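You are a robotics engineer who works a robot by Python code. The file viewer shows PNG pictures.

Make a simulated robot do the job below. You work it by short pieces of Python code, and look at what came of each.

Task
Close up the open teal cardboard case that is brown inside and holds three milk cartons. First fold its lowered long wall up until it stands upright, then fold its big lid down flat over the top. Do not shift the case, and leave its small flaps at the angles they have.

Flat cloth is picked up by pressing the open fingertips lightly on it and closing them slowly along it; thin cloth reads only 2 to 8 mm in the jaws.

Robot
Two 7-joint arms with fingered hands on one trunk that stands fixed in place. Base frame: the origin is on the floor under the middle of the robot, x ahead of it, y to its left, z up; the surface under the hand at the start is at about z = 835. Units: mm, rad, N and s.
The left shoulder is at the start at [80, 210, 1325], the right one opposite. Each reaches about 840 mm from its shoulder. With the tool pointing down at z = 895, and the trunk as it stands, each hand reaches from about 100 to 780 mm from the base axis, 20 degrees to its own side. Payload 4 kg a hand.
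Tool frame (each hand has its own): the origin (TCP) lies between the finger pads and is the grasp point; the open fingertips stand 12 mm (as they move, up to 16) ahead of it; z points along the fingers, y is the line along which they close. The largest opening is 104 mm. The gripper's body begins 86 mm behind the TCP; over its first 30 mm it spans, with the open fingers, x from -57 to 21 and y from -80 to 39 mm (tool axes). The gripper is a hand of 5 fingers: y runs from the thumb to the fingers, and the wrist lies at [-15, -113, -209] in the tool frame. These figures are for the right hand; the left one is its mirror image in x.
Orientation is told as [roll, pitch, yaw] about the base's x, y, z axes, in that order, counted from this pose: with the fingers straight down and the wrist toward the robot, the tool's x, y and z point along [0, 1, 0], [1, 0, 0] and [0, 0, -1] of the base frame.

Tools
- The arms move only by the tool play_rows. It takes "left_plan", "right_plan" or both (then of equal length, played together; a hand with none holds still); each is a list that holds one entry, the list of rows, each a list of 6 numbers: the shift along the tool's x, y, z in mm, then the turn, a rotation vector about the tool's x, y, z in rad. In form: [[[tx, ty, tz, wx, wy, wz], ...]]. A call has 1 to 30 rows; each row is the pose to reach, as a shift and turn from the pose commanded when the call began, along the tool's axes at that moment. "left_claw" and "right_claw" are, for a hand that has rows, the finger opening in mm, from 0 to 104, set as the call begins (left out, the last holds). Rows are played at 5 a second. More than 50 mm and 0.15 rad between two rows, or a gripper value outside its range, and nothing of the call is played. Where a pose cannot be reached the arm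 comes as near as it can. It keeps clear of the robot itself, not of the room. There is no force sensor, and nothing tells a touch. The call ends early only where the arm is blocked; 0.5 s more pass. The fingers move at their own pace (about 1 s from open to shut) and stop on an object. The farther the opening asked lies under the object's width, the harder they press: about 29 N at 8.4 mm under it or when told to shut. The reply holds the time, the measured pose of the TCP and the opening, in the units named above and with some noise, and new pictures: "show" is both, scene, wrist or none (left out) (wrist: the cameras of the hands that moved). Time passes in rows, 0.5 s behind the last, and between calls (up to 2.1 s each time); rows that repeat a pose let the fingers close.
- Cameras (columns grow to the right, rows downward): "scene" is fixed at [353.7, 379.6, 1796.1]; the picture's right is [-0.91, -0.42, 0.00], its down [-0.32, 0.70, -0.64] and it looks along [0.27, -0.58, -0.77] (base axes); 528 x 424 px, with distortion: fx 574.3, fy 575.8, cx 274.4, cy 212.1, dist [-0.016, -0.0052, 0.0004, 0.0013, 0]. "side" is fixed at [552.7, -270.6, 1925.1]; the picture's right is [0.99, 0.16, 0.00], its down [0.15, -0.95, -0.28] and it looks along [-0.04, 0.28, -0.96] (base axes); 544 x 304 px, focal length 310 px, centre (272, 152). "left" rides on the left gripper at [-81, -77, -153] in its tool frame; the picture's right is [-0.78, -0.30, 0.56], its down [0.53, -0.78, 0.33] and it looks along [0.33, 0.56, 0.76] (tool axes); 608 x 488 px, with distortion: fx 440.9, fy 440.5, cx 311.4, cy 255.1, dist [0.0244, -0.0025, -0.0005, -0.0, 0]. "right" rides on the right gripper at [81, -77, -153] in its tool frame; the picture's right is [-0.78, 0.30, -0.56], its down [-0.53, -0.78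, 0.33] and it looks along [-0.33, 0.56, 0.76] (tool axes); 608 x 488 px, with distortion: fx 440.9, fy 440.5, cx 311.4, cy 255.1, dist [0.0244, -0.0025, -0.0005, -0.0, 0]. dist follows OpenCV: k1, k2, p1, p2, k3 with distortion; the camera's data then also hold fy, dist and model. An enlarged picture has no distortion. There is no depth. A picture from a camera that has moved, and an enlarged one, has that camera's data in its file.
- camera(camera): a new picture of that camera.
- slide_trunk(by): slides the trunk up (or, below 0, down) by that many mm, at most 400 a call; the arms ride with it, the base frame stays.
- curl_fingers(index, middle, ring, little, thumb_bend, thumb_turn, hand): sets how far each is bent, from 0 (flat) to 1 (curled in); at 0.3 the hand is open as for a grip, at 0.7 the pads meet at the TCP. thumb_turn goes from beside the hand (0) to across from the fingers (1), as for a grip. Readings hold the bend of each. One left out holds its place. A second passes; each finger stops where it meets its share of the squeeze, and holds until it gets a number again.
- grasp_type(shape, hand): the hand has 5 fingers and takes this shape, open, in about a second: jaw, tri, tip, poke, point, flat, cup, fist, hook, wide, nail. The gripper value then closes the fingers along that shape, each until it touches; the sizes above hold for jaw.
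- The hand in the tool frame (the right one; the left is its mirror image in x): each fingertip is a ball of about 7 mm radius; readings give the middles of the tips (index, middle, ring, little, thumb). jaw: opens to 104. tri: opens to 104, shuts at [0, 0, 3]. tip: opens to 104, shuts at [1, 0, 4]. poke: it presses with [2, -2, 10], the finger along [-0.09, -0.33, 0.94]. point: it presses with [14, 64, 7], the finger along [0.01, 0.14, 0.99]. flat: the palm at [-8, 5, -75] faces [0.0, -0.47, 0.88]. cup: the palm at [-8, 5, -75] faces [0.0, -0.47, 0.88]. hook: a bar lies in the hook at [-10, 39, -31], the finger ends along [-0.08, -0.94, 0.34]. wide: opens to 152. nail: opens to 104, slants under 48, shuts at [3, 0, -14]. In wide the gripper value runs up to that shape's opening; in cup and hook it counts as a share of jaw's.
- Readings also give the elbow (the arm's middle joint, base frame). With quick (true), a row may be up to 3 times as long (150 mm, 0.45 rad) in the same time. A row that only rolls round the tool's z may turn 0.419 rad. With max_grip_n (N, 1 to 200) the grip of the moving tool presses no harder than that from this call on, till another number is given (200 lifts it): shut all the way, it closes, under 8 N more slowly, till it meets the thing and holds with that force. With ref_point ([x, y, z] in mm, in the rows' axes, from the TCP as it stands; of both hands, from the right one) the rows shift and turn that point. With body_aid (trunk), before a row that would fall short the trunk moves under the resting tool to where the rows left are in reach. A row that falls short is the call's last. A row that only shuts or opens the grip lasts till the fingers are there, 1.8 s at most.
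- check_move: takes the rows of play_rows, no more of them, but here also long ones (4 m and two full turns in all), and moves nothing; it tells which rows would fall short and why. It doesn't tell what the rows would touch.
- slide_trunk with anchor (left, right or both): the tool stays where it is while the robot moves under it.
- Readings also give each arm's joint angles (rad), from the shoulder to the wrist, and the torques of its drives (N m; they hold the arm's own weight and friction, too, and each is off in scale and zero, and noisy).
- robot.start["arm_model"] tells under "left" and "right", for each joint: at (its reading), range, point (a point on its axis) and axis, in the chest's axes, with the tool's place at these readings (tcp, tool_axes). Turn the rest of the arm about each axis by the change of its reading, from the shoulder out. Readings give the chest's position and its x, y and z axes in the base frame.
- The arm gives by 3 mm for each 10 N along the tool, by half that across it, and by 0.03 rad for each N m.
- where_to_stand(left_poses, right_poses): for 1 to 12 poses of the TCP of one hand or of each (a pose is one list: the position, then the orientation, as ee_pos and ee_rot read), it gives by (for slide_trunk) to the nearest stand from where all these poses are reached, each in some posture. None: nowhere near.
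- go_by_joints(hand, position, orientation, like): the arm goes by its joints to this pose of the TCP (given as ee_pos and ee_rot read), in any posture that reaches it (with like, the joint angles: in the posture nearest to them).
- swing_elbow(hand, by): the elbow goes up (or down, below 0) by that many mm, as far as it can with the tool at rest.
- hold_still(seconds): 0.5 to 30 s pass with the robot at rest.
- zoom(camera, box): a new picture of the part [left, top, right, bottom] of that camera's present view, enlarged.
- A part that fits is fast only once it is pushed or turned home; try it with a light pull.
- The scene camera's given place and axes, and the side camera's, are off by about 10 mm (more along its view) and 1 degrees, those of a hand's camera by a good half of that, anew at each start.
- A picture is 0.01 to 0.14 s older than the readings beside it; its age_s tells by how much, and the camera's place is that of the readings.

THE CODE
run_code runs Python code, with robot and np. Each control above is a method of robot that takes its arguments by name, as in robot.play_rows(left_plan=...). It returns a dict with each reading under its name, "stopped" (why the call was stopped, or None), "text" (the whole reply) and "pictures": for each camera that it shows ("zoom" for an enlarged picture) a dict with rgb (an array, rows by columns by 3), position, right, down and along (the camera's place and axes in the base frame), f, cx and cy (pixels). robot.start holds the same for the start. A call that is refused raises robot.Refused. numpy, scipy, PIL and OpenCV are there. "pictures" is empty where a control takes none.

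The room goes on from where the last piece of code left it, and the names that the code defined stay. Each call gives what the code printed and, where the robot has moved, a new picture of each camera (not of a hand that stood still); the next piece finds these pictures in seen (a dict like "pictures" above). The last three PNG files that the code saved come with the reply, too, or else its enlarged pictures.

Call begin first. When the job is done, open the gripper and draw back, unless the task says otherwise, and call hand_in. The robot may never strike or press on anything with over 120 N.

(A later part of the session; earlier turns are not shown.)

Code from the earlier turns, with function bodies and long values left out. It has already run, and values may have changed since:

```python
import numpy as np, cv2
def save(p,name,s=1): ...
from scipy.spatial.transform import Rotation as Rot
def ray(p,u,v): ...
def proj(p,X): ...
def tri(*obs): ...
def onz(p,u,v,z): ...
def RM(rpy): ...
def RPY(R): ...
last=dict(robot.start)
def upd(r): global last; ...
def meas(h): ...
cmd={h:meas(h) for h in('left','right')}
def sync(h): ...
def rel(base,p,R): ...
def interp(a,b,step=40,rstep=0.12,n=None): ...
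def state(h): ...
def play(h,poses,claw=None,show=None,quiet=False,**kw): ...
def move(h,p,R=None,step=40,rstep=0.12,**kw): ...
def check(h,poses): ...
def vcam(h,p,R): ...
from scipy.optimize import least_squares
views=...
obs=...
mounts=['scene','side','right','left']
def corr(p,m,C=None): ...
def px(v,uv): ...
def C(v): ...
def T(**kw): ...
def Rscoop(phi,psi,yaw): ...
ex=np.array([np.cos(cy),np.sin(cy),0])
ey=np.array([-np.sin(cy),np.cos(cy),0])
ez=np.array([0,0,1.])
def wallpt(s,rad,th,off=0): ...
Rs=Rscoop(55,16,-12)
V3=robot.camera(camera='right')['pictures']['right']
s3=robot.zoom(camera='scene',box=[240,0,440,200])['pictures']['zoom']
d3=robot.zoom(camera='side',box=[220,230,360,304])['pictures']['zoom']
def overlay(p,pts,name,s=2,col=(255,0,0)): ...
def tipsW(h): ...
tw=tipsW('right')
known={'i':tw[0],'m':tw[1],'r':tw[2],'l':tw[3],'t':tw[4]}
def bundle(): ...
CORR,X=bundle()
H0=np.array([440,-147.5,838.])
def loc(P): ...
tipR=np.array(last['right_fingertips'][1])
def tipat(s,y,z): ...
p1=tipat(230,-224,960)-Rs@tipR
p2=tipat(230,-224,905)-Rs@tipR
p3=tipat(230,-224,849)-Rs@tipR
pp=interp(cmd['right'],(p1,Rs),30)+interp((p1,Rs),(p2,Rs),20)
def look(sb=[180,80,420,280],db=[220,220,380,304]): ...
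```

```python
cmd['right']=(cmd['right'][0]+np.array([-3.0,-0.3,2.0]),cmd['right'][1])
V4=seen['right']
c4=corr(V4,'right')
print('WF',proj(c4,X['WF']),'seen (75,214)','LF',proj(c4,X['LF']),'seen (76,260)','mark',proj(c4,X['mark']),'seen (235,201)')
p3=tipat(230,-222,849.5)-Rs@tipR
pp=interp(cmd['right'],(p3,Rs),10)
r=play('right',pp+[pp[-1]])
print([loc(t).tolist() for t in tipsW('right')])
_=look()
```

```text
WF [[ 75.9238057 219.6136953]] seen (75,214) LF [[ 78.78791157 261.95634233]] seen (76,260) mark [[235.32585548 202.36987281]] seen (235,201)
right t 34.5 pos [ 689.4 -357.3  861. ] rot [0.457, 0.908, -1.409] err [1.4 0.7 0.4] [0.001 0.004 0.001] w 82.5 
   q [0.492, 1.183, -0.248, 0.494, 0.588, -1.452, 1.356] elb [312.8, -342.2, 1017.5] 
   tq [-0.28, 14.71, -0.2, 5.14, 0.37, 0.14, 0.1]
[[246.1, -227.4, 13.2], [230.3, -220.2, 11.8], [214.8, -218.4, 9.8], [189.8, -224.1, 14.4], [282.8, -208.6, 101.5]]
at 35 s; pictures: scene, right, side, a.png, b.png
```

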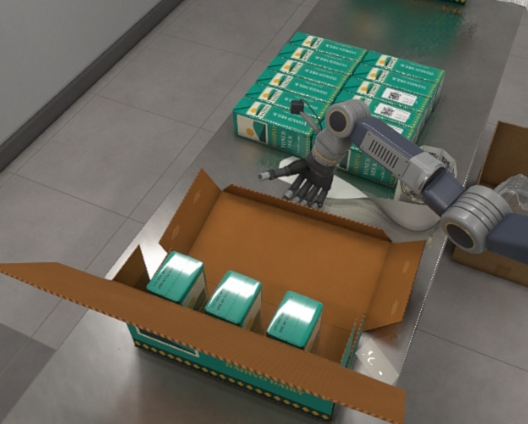

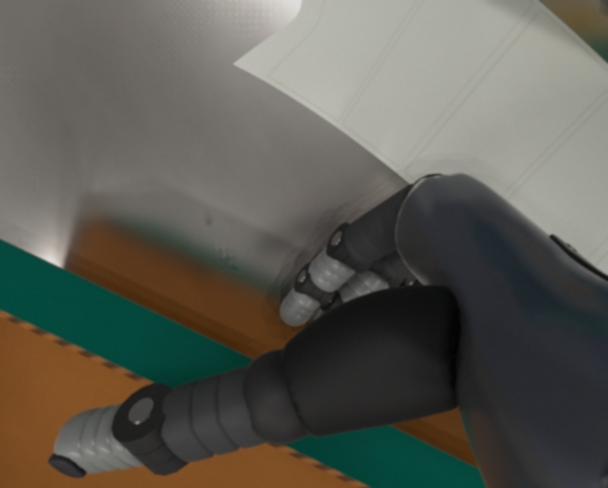

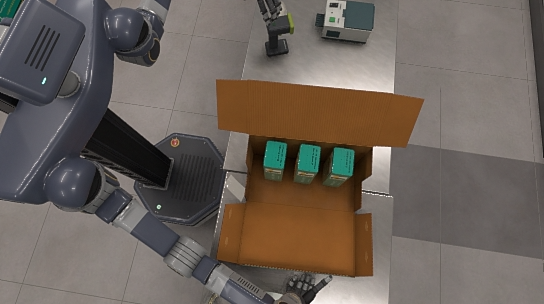

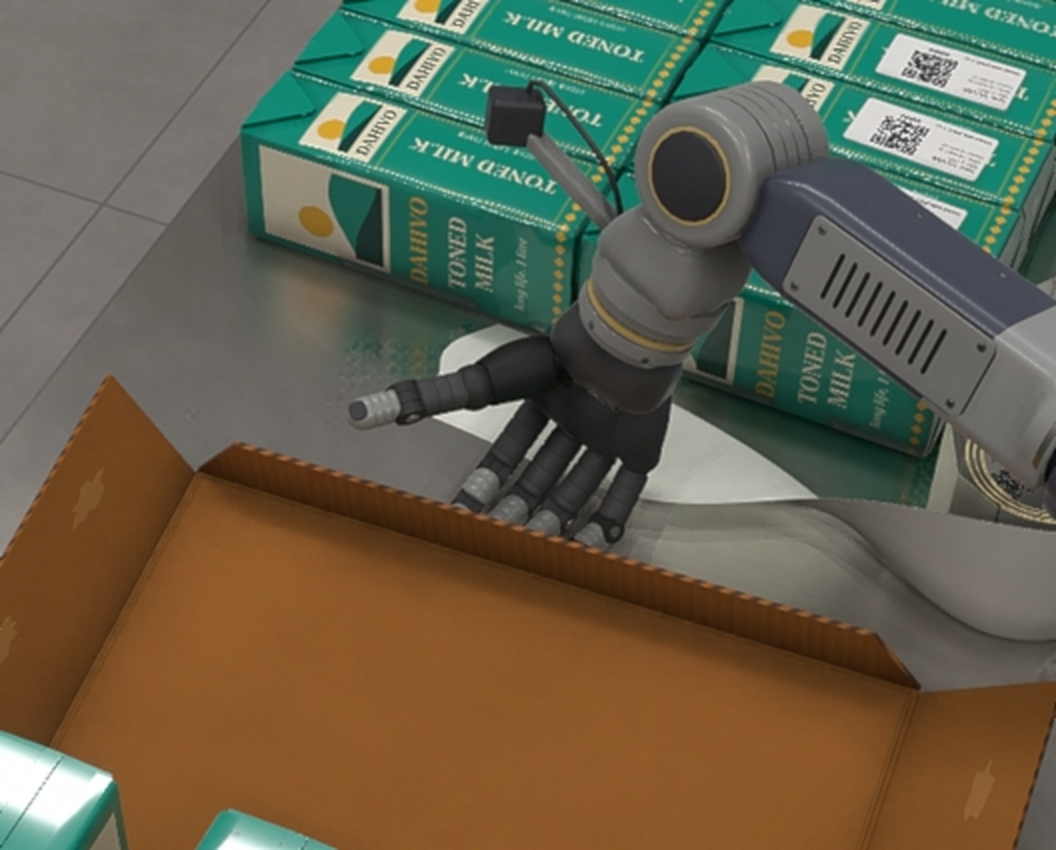

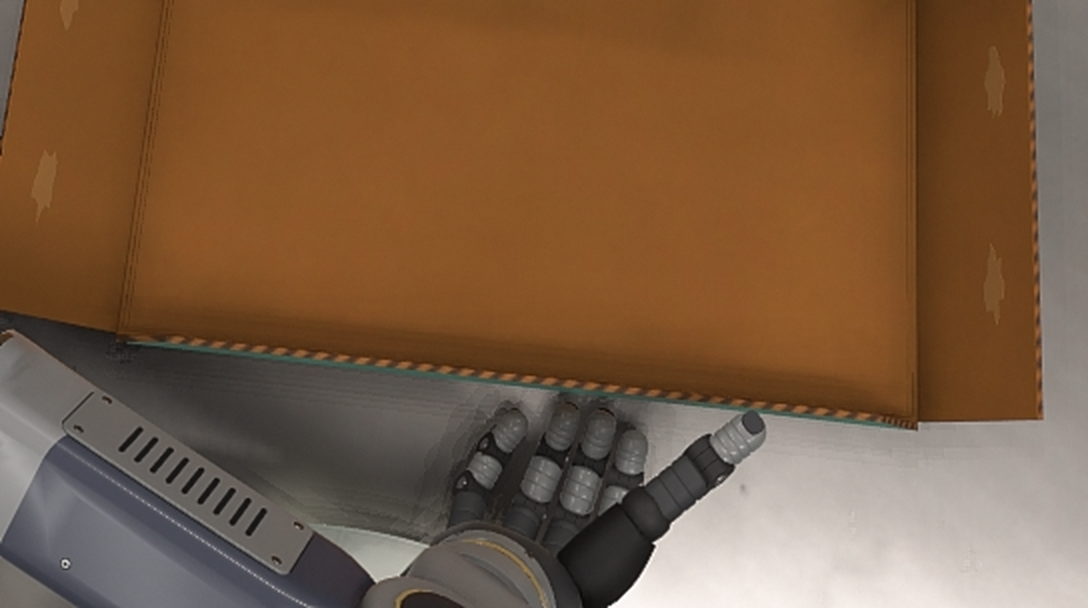

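```python
pp=interp(cmd['right'],(tipat(230,-187,849)-Rs@tipR,Rs),6)
r=play('right',pp+[pp[-1]])
print([loc(t).tolist() for t in tipsW('right')])
_=look()
```

```text
right t 36.4 pos [ 686.5 -321.5  860.9] rot [0.463, 0.907, -1.407] err [0.2 1.6 0.8] [ 0.     0.    -0.001] w 82.5 
   q [0.469, 1.108, -0.293, 0.651, 0.602, -1.487, 1.459] elb [309.0, -333.5, 995.7] 
   tq [-0.11, 14.09, 0.34, 4.74, 0.24, 0.44, 0.09]
[[244.9, -191.5, 13.1], [229.2, -184.2, 11.6], [214.2, -182.4, 8.0], [188.6, -188.0, 14.1], [281.4, -172.8, 101.5]]
at 36 s; pictures: scene, right, side, a.png, b.png
```

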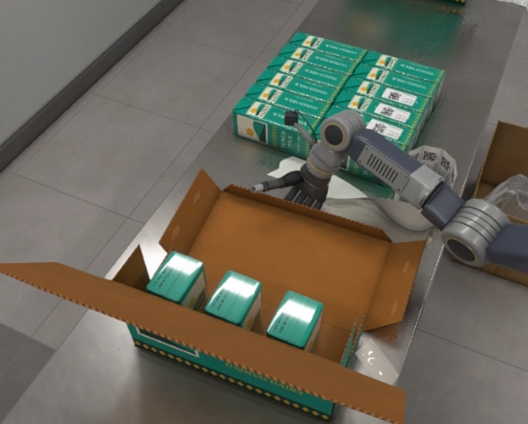

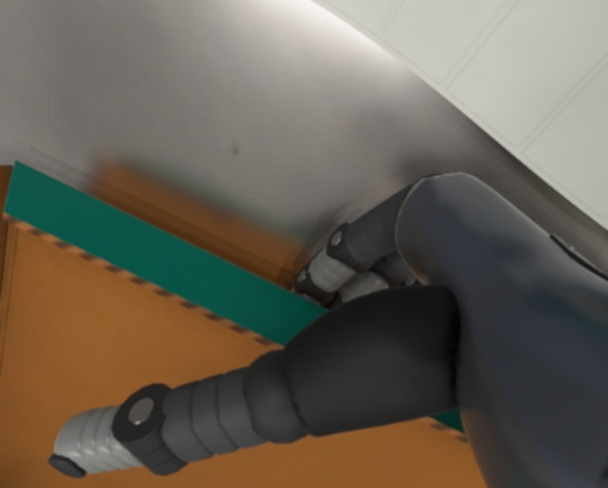

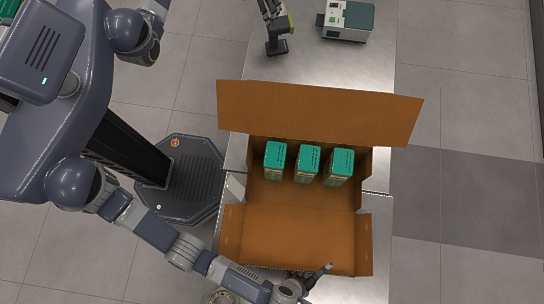

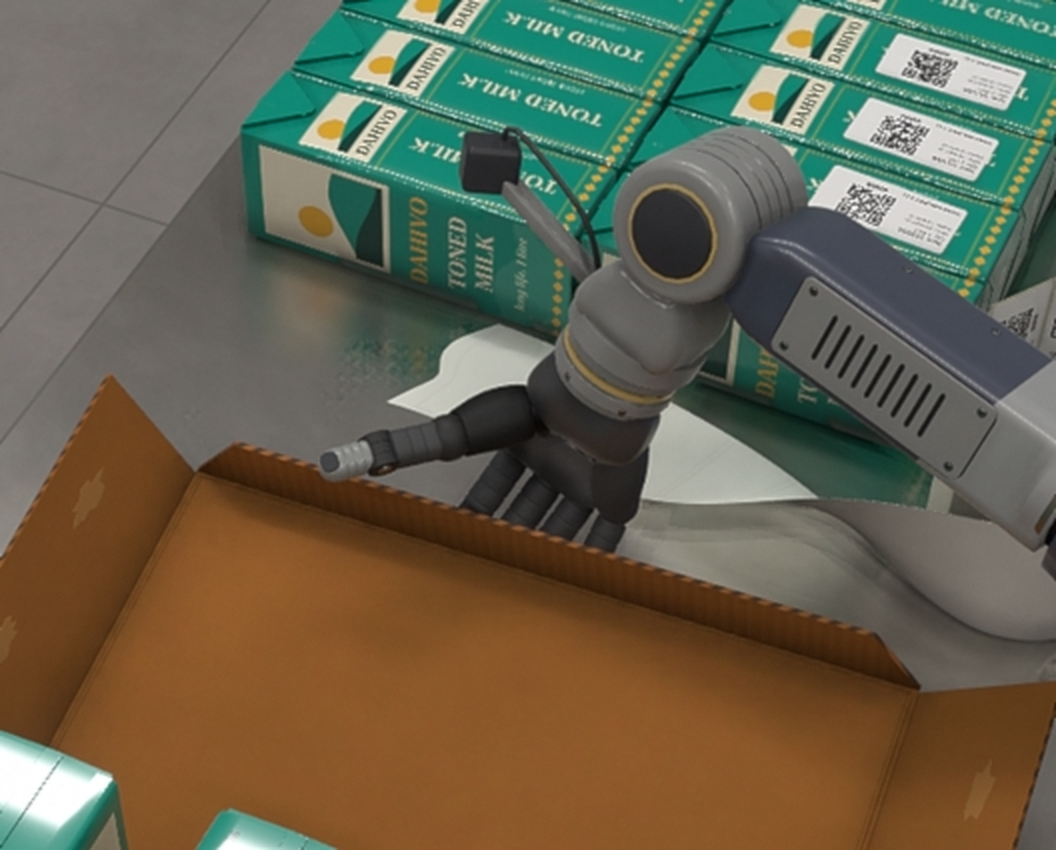

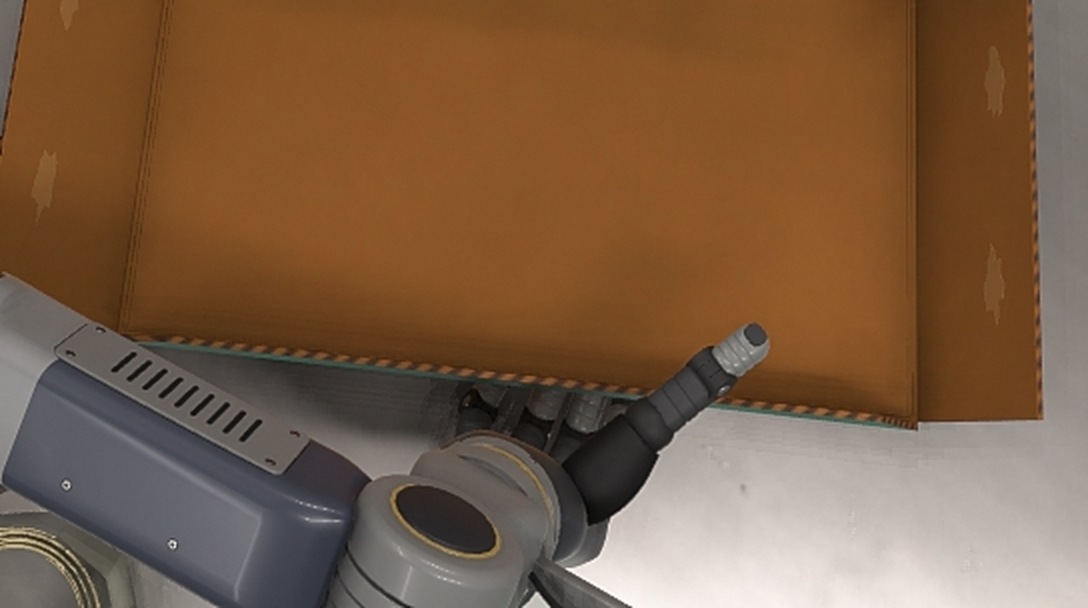

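```python
r=move('right',tipat(230,-187,854)-Rs@tipR,Rs,step=3)
r=upd(robot.swing_elbow(hand='right',by=120));print(r['text'][:300]);state('right')
print([loc(t).tolist() for t in tipsW('right')])
```

```text
right t 37.3 pos [ 689.3 -322.8  864.4] rot [0.466, 0.907, -1.403] err [ 3.   0.3 -0.7] [ 0.001 -0.001  0.   ] w 82.5 
   q [0.468, 1.115, -0.29, 0.651, 0.604, -1.492, 1.461] elb [311.7, -333.6, 996.8] 
   tq [0.33, 14.71, 0.14, 5.75, 0.58, 0.33, 0.07]
time_s: 39.5
left_ee_pos: [400.7, 401.6, 1129.5]
left_ee_rot: [0.001, 0.0, -0.703]
left_width: 103.6
left_shape: jaw
left_bend: [0.3, 0.3, 0.3, 0.3, 0.3, 0.97]
left_fingertips: [[-6.4, 57.4, 3.0], [11.1, 58.6, 4.0], [28.4, 60.1, 0.6], [43.5, 57.7, -19.6], [0.0, -59.6, 1.8]]
left_joint angles: [1.454
right t 39.5 pos [ 688.5 -321.4  866.1] rot [0.466, 0.907, -1.403] err [2.2 1.7 1. ] [ 0.001 -0.001  0.   ] w 82.6 
   q [0.705, 1.457, -1.674, 0.656, 1.881, -1.105, 1.602] elb [293.5, -416.1, 1112.6] 
   tq [-0.2, 14.7, 2.98, -0.05, 0.3, 0.24, 0.05]
[[246.9, -191.5, 18.3], [231.2, -184.3, 16.8], [215.6, -184.1, 14.4], [190.6, -188.1, 19.2], [283.2, -172.7, 106.8]]
at 40 s; pictures: scene, right, side
```

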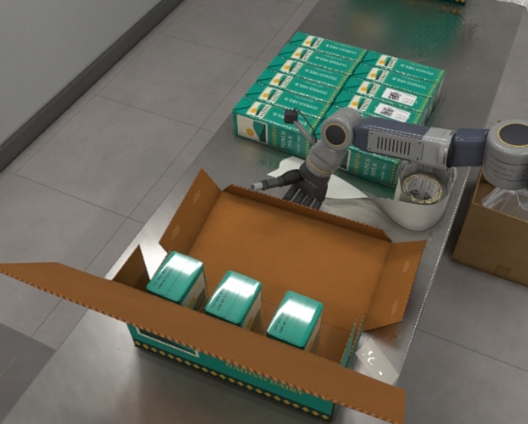

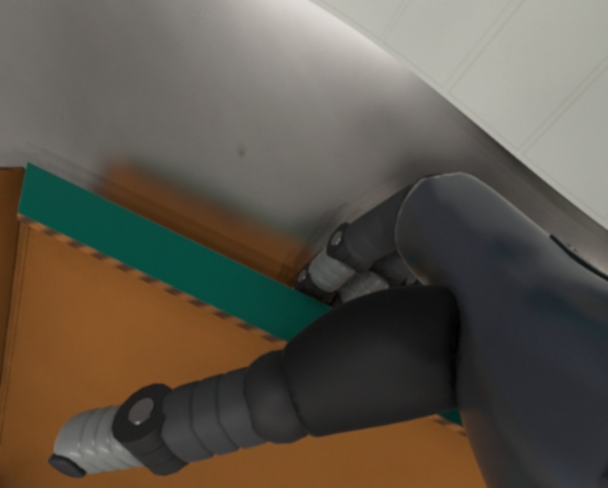

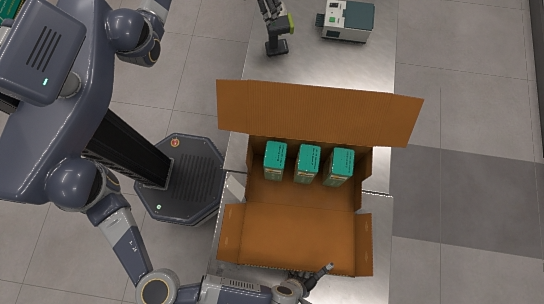

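```python
def arc(a0,a1,r0,r1,R,da=2.0,s=230):
    n=max(1,int(np.ceil(abs(a1-a0)/da)))
    return [(wallpt(s,r0+(r1-r0)*i/n,a0+(a1-a0)*i/n)-R@tipR,R) for i in range(1,n+1)]
def clear():
    p,R=meas('right');w=p+R@np.array([-15,-113,-209]);e=np.array(last['right_elbow']);sh=np.array(last['chest position'])+[76,-209,0]
    t=loc(tipsW('right')[1]);a=np.degrees(np.arctan2(t[2],-t[1]));print('tip angle',round(a,1),'rad',round(np.hypot(t[1],t[2]),1))
    Rw=Rot.from_rotvec(-ex*np.radians(a+3.5-8)).as_matrix()
    for n in('NFo','WN','LN'):
        q=H0+Rw@(X[n]-H0)
        d=min(np.linalg.norm(q-(A+(B-A)*u)) for A,B in((sh,e),(e,w)) for u in np.linspace(0,1,40));print(n,np.round(q),'to arm axis',round(d),end='; ')
    print()
pp=arc(4.9,26,187.5,186,Rs)
r=play('right',pp);clear()
_=look([130,80,440,330],[205,170,385,304])
```

```text
right t 42.2 pos [ 686.5 -302.2  929.5] rot [0.47, 0.908, -1.402] err [ 1.1  1.1 -1.2] [ 0.002 -0.004 -0.002] w 82.6 
   q [0.724, 1.548, -1.627, 0.761, 1.854, -1.175, 1.714] elb [291.5, -426.6, 1147.6] 
   tq [0.27, 15.23, 2.93, 0.81, 0.41, 0.23, 0.06]
tip angle 25.7 rad 184.0
NFo [ 385. -301.  979.] to arm axis 198; WN [ 449. -327.  938.] to arm axis 215; LN [ 472. -310.  969.] to arm axis 191;
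at 42 s; pictures: scene, right, side, a.png, b.png
```

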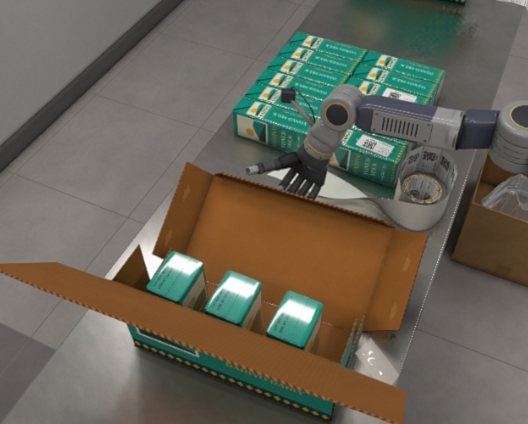

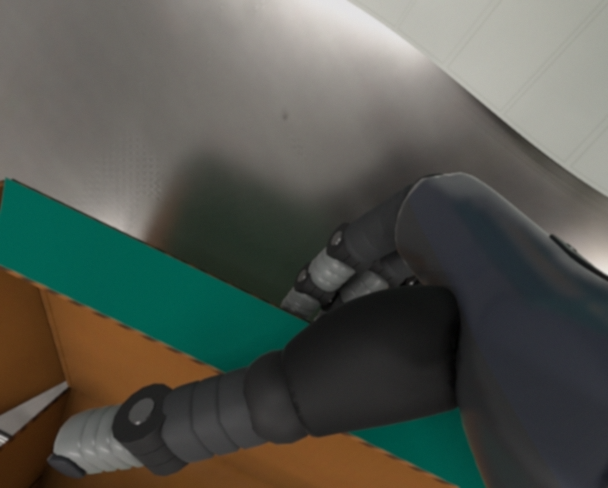

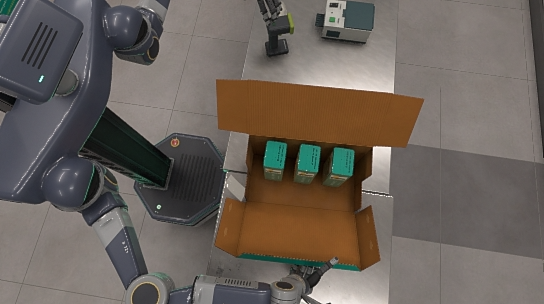

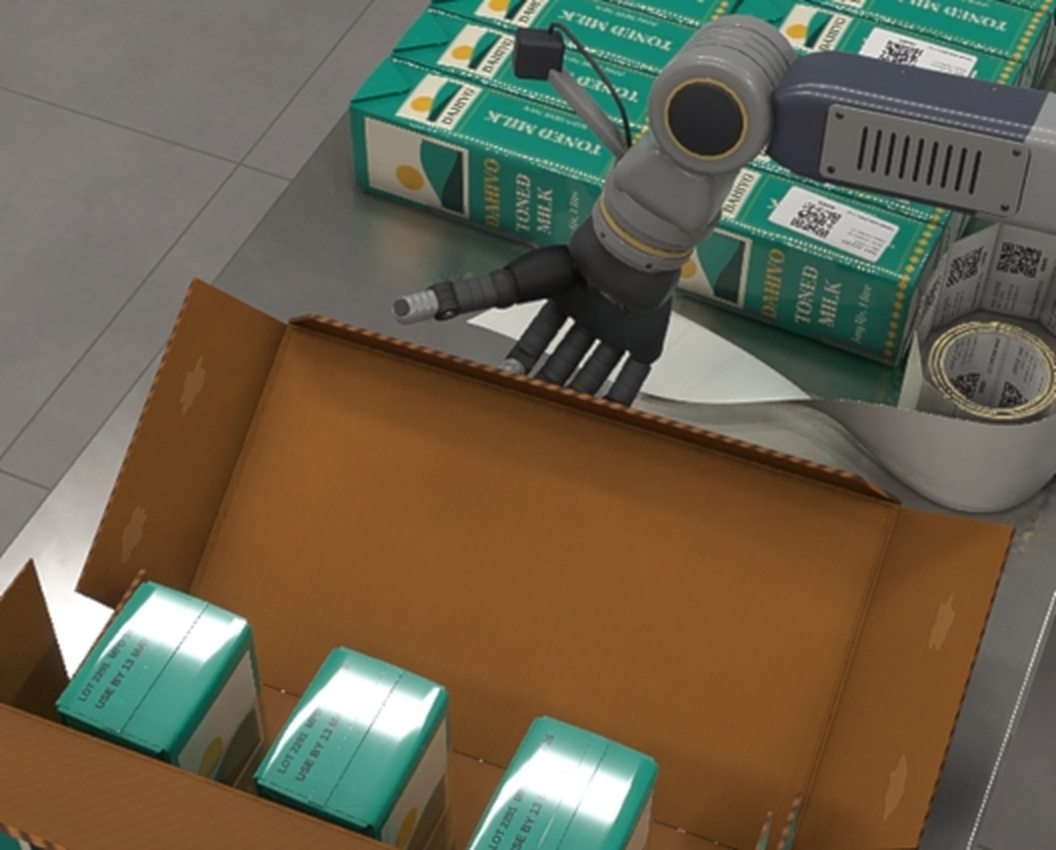

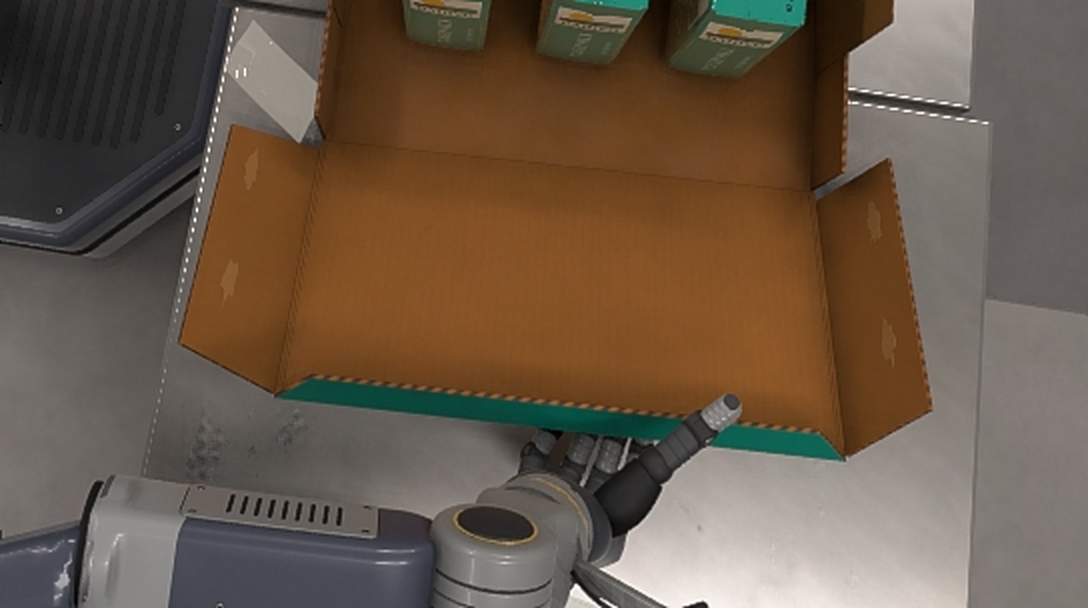

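```python
pp=arc(26,60,186,184,Rs)
r=play('right',pp);clear()
_=look([100,80,440,380],[205,120,385,290])
```

```text
right t 46.1 pos [ 683.  -227.9 1007.8] rot [0.47, 0.908, -1.402] err [ 1.2  0.3 -0.7] [ 0.002 -0.004 -0.002] w 82.6 
   q [0.672, 1.719, -1.602, 0.92, 1.876, -1.248, 1.963] elb [301.7, -409.3, 1192.5] 
   tq [0.18, 14.2, 3.83, -0.46, 0.29, 0.28, -0.04]
tip angle 59.7 rad 182.0
NFo [ 380. -197. 1039.] to arm axis 240; WN [ 444. -240. 1021.] to arm axis 215; LN [ 467. -209. 1038.] to arm axis 216;
at 46 s; pictures: scene, right, side, a.png, b.png
```

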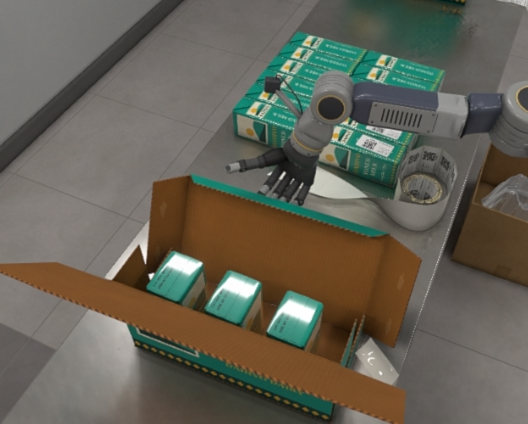

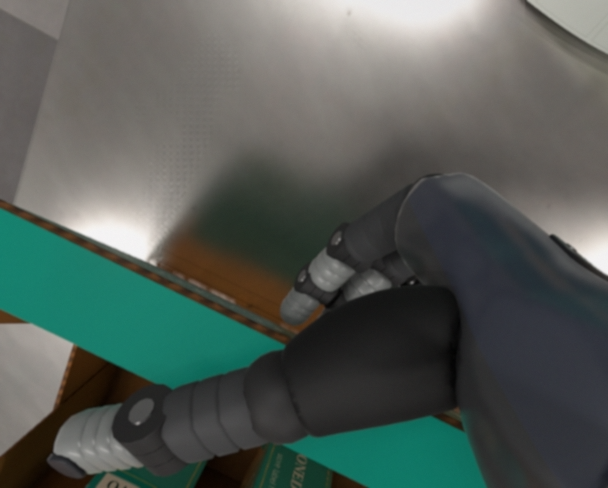

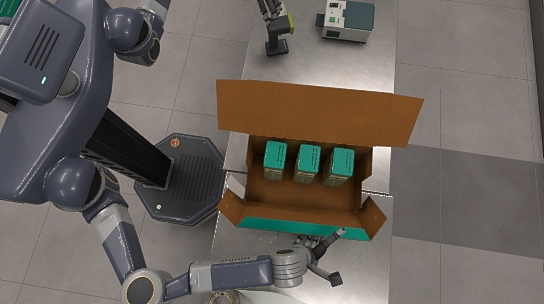

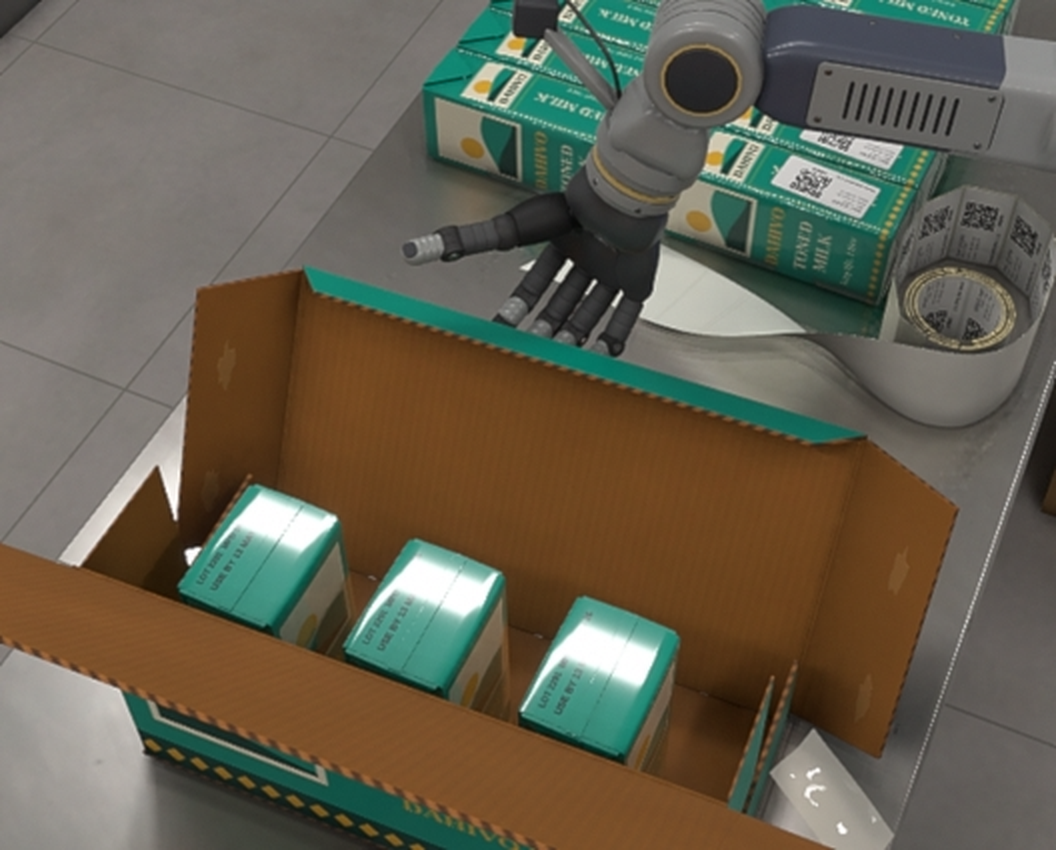

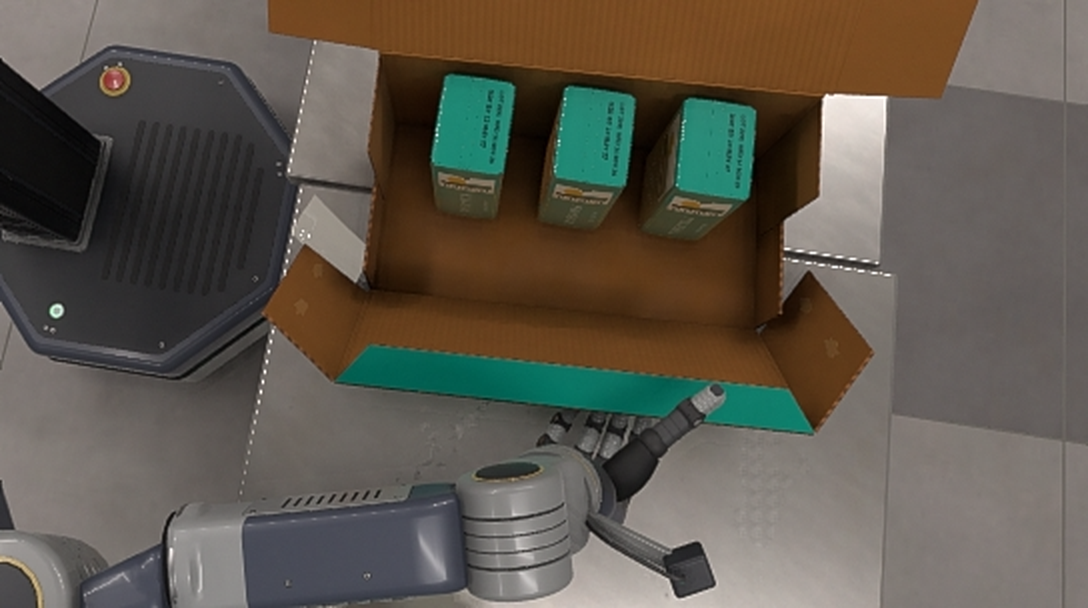

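```python
def wallmodel(th):
    Rw=Rot.from_rotvec(-ex*np.radians(th-7.95)).as_matrix()
    return {n:H0+Rw@(X[n]-H0) for n in('WN','WF','LN','LF','NFo','FFo','NFh','FFh')}
fixed=['lidFo','lidFb','lidNo','lidNb','bfT','bkF','bkN','lidHF','lidHN','BF']
def look2(th,sb=[100,130,440,424],db=[205,100,395,240]):
    a=robot.zoom(camera='scene',box=sb)['pictures']['zoom'];b=robot.zoom(camera='side',box=db)['pictures']['zoom']
    P=np.array(list(wallmodel(th).values())+[X[n] for n in fixed])
    overlay(corr(a,'scene'),P,'a.png');overlay(corr(b,'side'),P,'b.png');return corr(a,'scene'),corr(b,'side')
pp=arc(60,85,184,183,Rs)
r=play('right',pp);clear()
a,b=look2(90)
```

```text
right t 49.2 pos [ 678.7 -153.1 1031.4] rot [0.467, 0.907, -1.402] err [ 0.6 -0.9 -0. ] [ 0.001 -0.002  0.001] w 82.6 
   q [0.565, 1.778, -1.602, 0.988, 1.857, -1.248, 2.154] elb [315.8, -382.5, 1209.7] 
   tq [-0.34, 12.98, 3.95, -0.77, 0.31, 0.47, 0.15]
tip angle 85.1 rad 183.3
NFo [ 375. -106. 1039.] to arm axis 284; WN [ 440. -153. 1043.] to arm axis 233; LN [ 463. -117. 1046.] to arm axis 247;
at 49 s; pictures: scene, right, side, a.png, b.png
```

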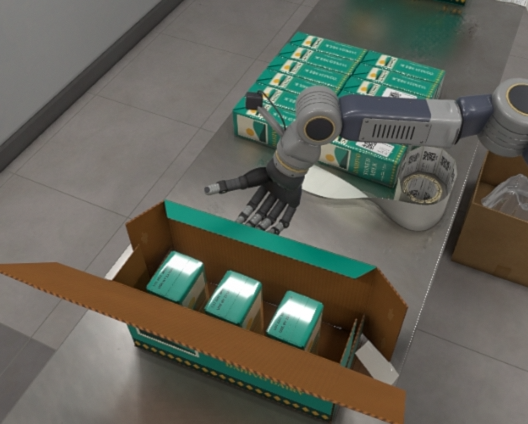

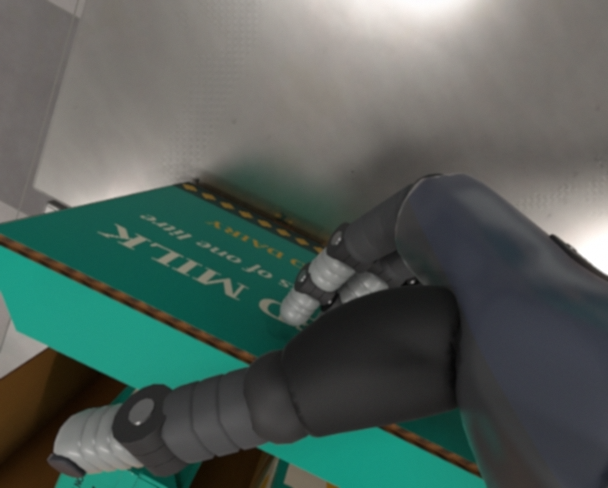

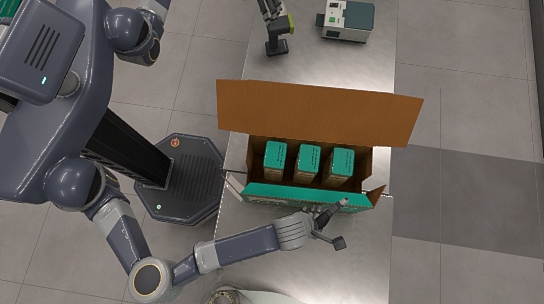

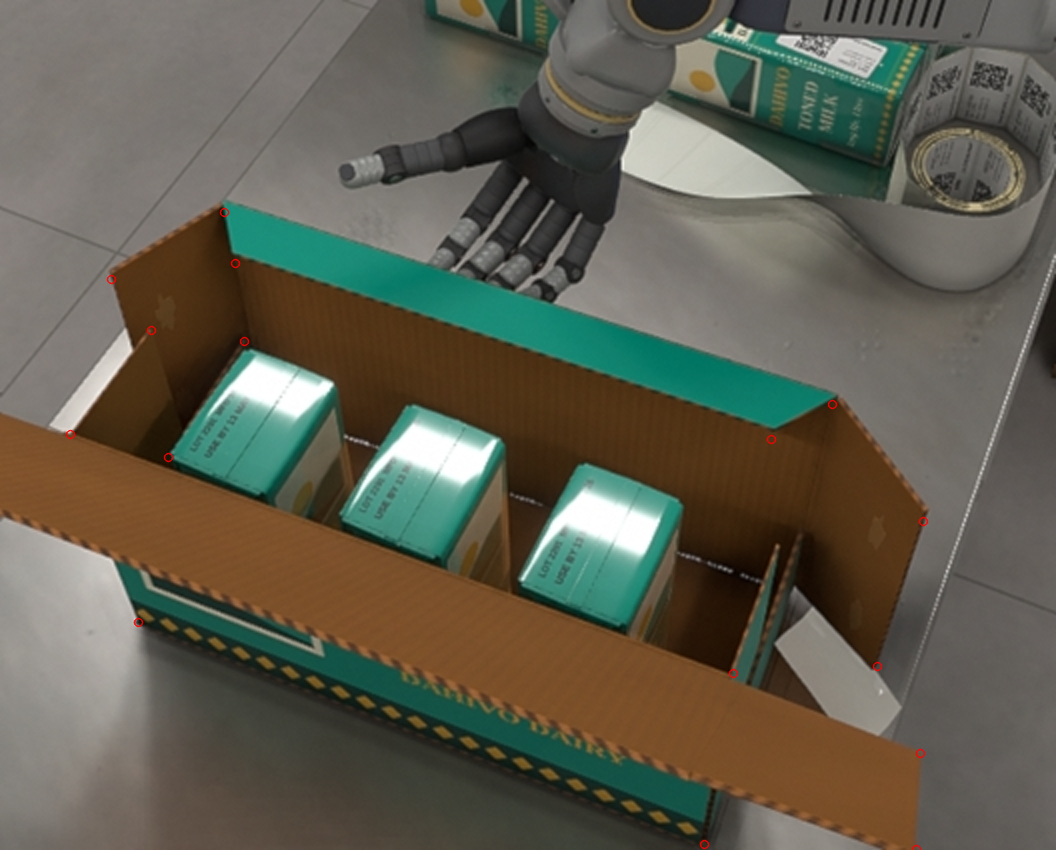

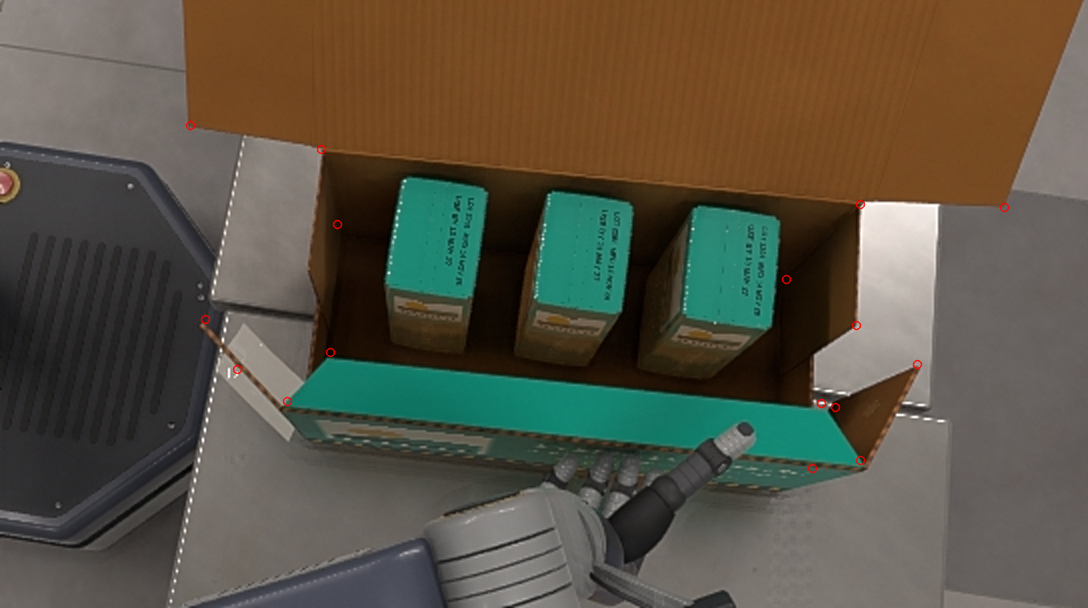

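```python
pp=arc(85,77,183,183,Rs,da=1.5)
r=play('right',pp+[pp[-1]]*2);clear()
a,b=look2(90)
```

```text
right t 50.9 pos [ 679.5 -177.4 1027.6] rot [0.465, 0.907, -1.403] err [ 0.2 -0.   0.2] [ 0.001 -0.001  0.001] w 82.6 
   q [0.604, 1.759, -1.587, 0.97, 1.854, -1.258, 2.096] elb [309.8, -391.7, 1204.8] 
   tq [0.44, 14.28, 3.87, -0.96, 0.27, 0.41, 0.05]
tip angle 77.4 rad 183.2
NFo [ 377. -133. 1044.] to arm axis 271; WN [ 442. -180. 1041.] to arm axis 226; LN [ 464. -145. 1048.] to arm axis 238;
at 51 s; pictures: scene, right, side, a.png, b.png
```

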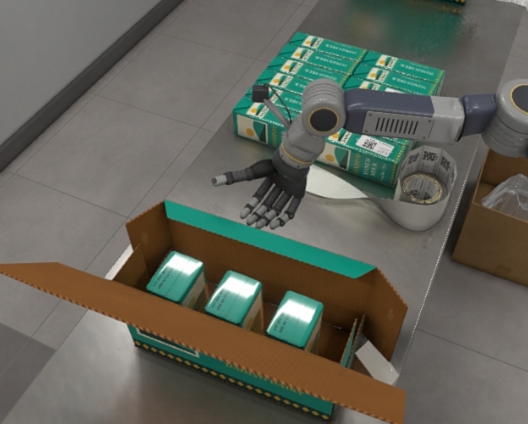

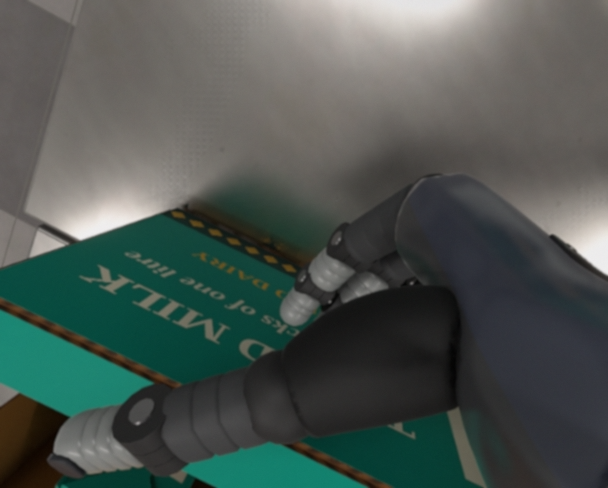

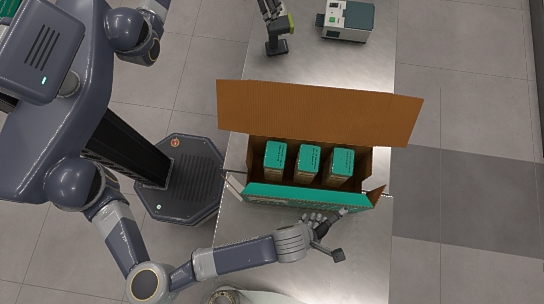

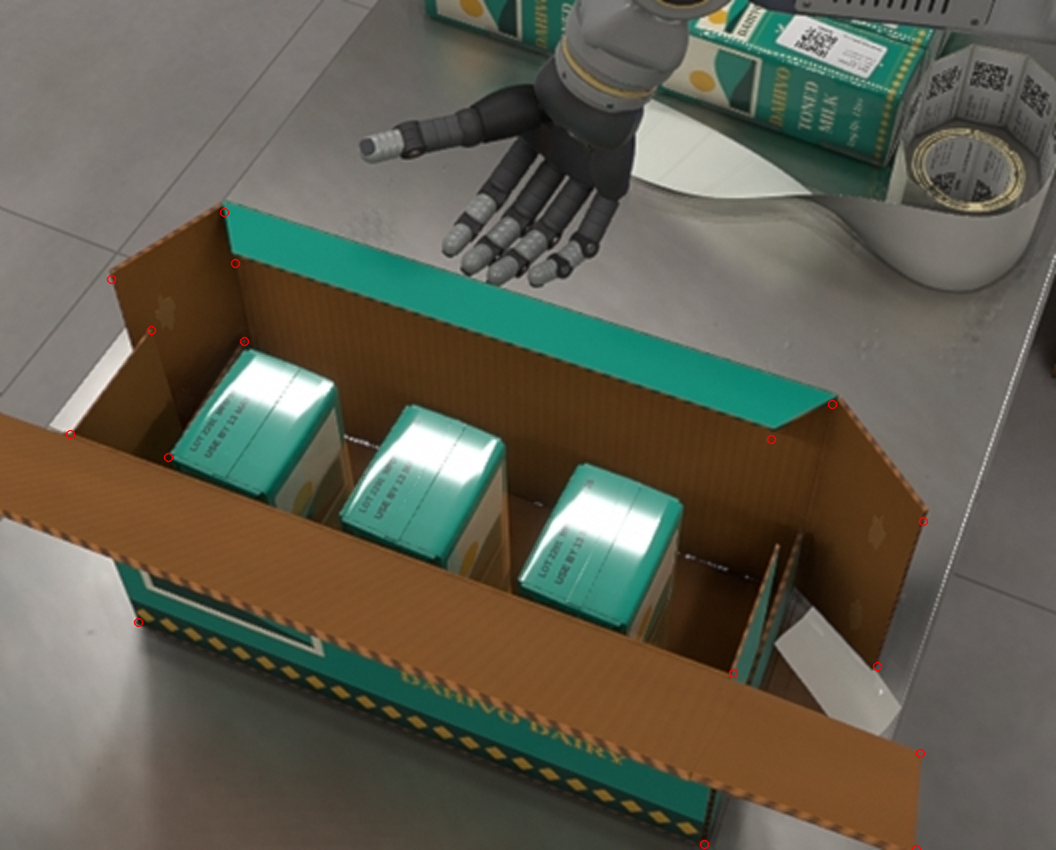

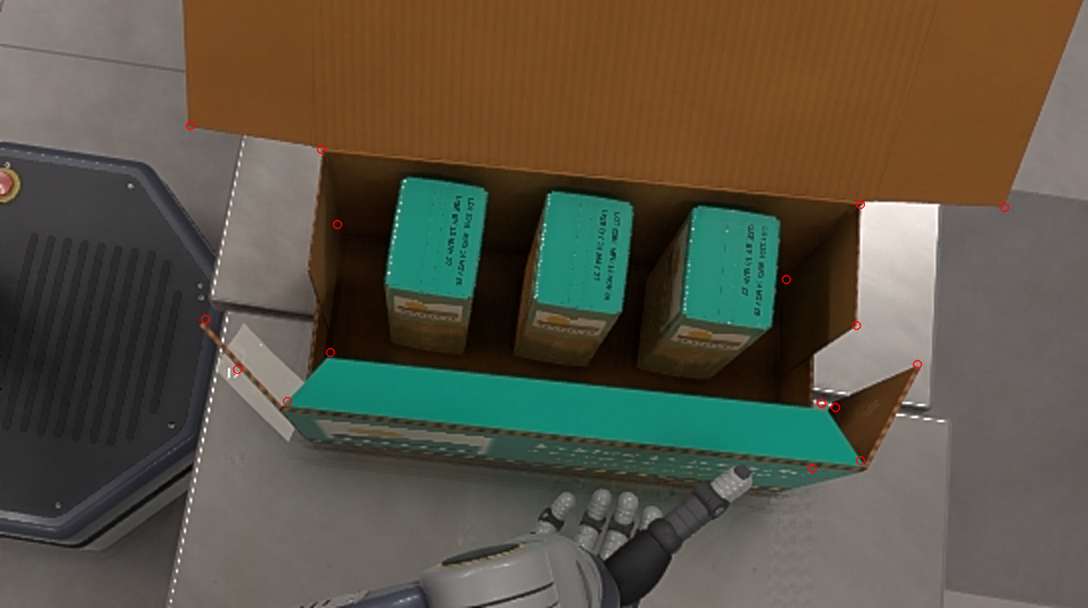

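```python
def T2(a,ua,b,ub): return tri((a,(ua[0]+.5)/2-.5,(ua[1]+.5)/2-.5),(b,(ub[0]+.5)/2-.5,(ub[1]+.5)/2-.5))
for n,(ua,ub) in dict(WN=((837,396),(286,407)),WF=((226,202),(865,467)),LN=((773,429),(329,358)),LF=((234,256),(828,409)),NFo=((928,512),(201,324)),FFo=((112,271),(921,368))).items():
    t=T2(a,ua,b,ub);print(n,loc(t[0]),t[1],'model90',loc(wallmodel(90)[n]))
for n in('lidHF','lidHN','lidFo','lidNo','lidN','lidFb','lidNb','bkF','bkN'): print(n,loc(X[n]))
c=corr(seen['right'],'right')
print('bottom outer corner',loc(onz(c,167,211,838)),loc(onz(c,300,270,838)))
```

```text
WN [ -0.6  -4.4 207.2] [0.6, 0.6] model90 [-0.000e+00 -1.000e-01  2.054e+02]
WF [375.2  -4.9 208.5] [0.7, 0.7] model90 [3.732e+02 1.000e-01 2.054e+02]
LN [ 24.4  30.4 209.7] [0.2, 0.2] model90 [ 24.1  34.8 206.9]
LF [350.7  30.1 208.4] [0.8, 0.8] model90 [347.2  33.9 207.3]
NFo [-64.   45.5 203.4] [0.2, 0.2] model90 [-62.7  49.8 200.2]
FFo [412.3  64.2 205.5] [0.6, 0.6] model90 [411.1  67.4 202.7]
lidHF [370.1 171.8 210.9]
lidHN [  1.6 172.6 213.7]
lidFo [464.2 274.2 340.5]
lidNo [-90.1 275.  340.6]
lidN [ -4.2 280.8 346.6]
lidFb [464.9 178.  215.8]
lidNb [-89.9 179.9 217.2]
bkF [375.  173.8  -3.3]
bkN [ -0.7 179.3   9.4]
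bottom outer corner [381.5   6.4   0. ] [253.4   2.5   0. ]
at 51 s; pictures: none, as the robot has not moved
```

```python
pp=arc(77,84,183,183,Rs,da=2)+arc(84,86.3,183,183,Rs,da=0.6)
r=play('right',pp+[pp[-1]]);clear()
pp=arc(86.3,76,183,183,Rs,da=2.5)
r=play('right',pp)
r=move('right',tipat(200,-170,1080)-Rs@tipR,Rs,step=25)
a,b=look2(90)
```

```text
right t 53.2 pos [ 678.9 -148.2 1033. ] rot [0.466, 0.907, -1.403] err [ 1.  -0.1  1.3] [ 0.001 -0.001  0.   ] w 82.6 
   q [0.553, 1.784, -1.604, 0.986, 1.859, -1.248, 2.161] elb [321.3, -382.9, 1211.6] 
   tq [0.04, 13.55, 3.29, -1.49, 0.24, 0.4, 0.06]
tip angle 86.6 rad 184.5
NFo [ 375. -101. 1038.] to arm axis 289; WN [ 440. -147. 1043.] to arm axis 236; LN [ 462. -111. 1045.] to arm axis 250; 
right t 54.6 pos [ 680.8 -179.8 1027.7] rot [0.466, 0.907, -1.403] err [1.3 0.7 1. ] [ 0.001 -0.001  0.   ] w 82.6 
   q [0.609, 1.758, -1.583, 0.969, 1.854, -1.26, 2.087] elb [312.5, -396.0, 1201.5] 
   tq [-0.16, 13.47, 3.49, -0.42, 0.22, 0.42, 0.04]
right t 56.4 pos [ 656.7 -306.7 1092.5] rot [0.468, 0.908, -1.403] err [1.1 0.8 1.4] [ 0.002 -0.002 -0.001] w 82.5 
   q [0.787, 1.785, -1.372, 0.817, 1.829, -1.508, 1.819] elb [270.3, -432.6, 1209.4] 
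   tq [-0.42, 14.22, 1.99, -0.1, 0.36, 0.47, 0.05]
at 56 s; pictures: scene, right, side, a.png, b.png
```

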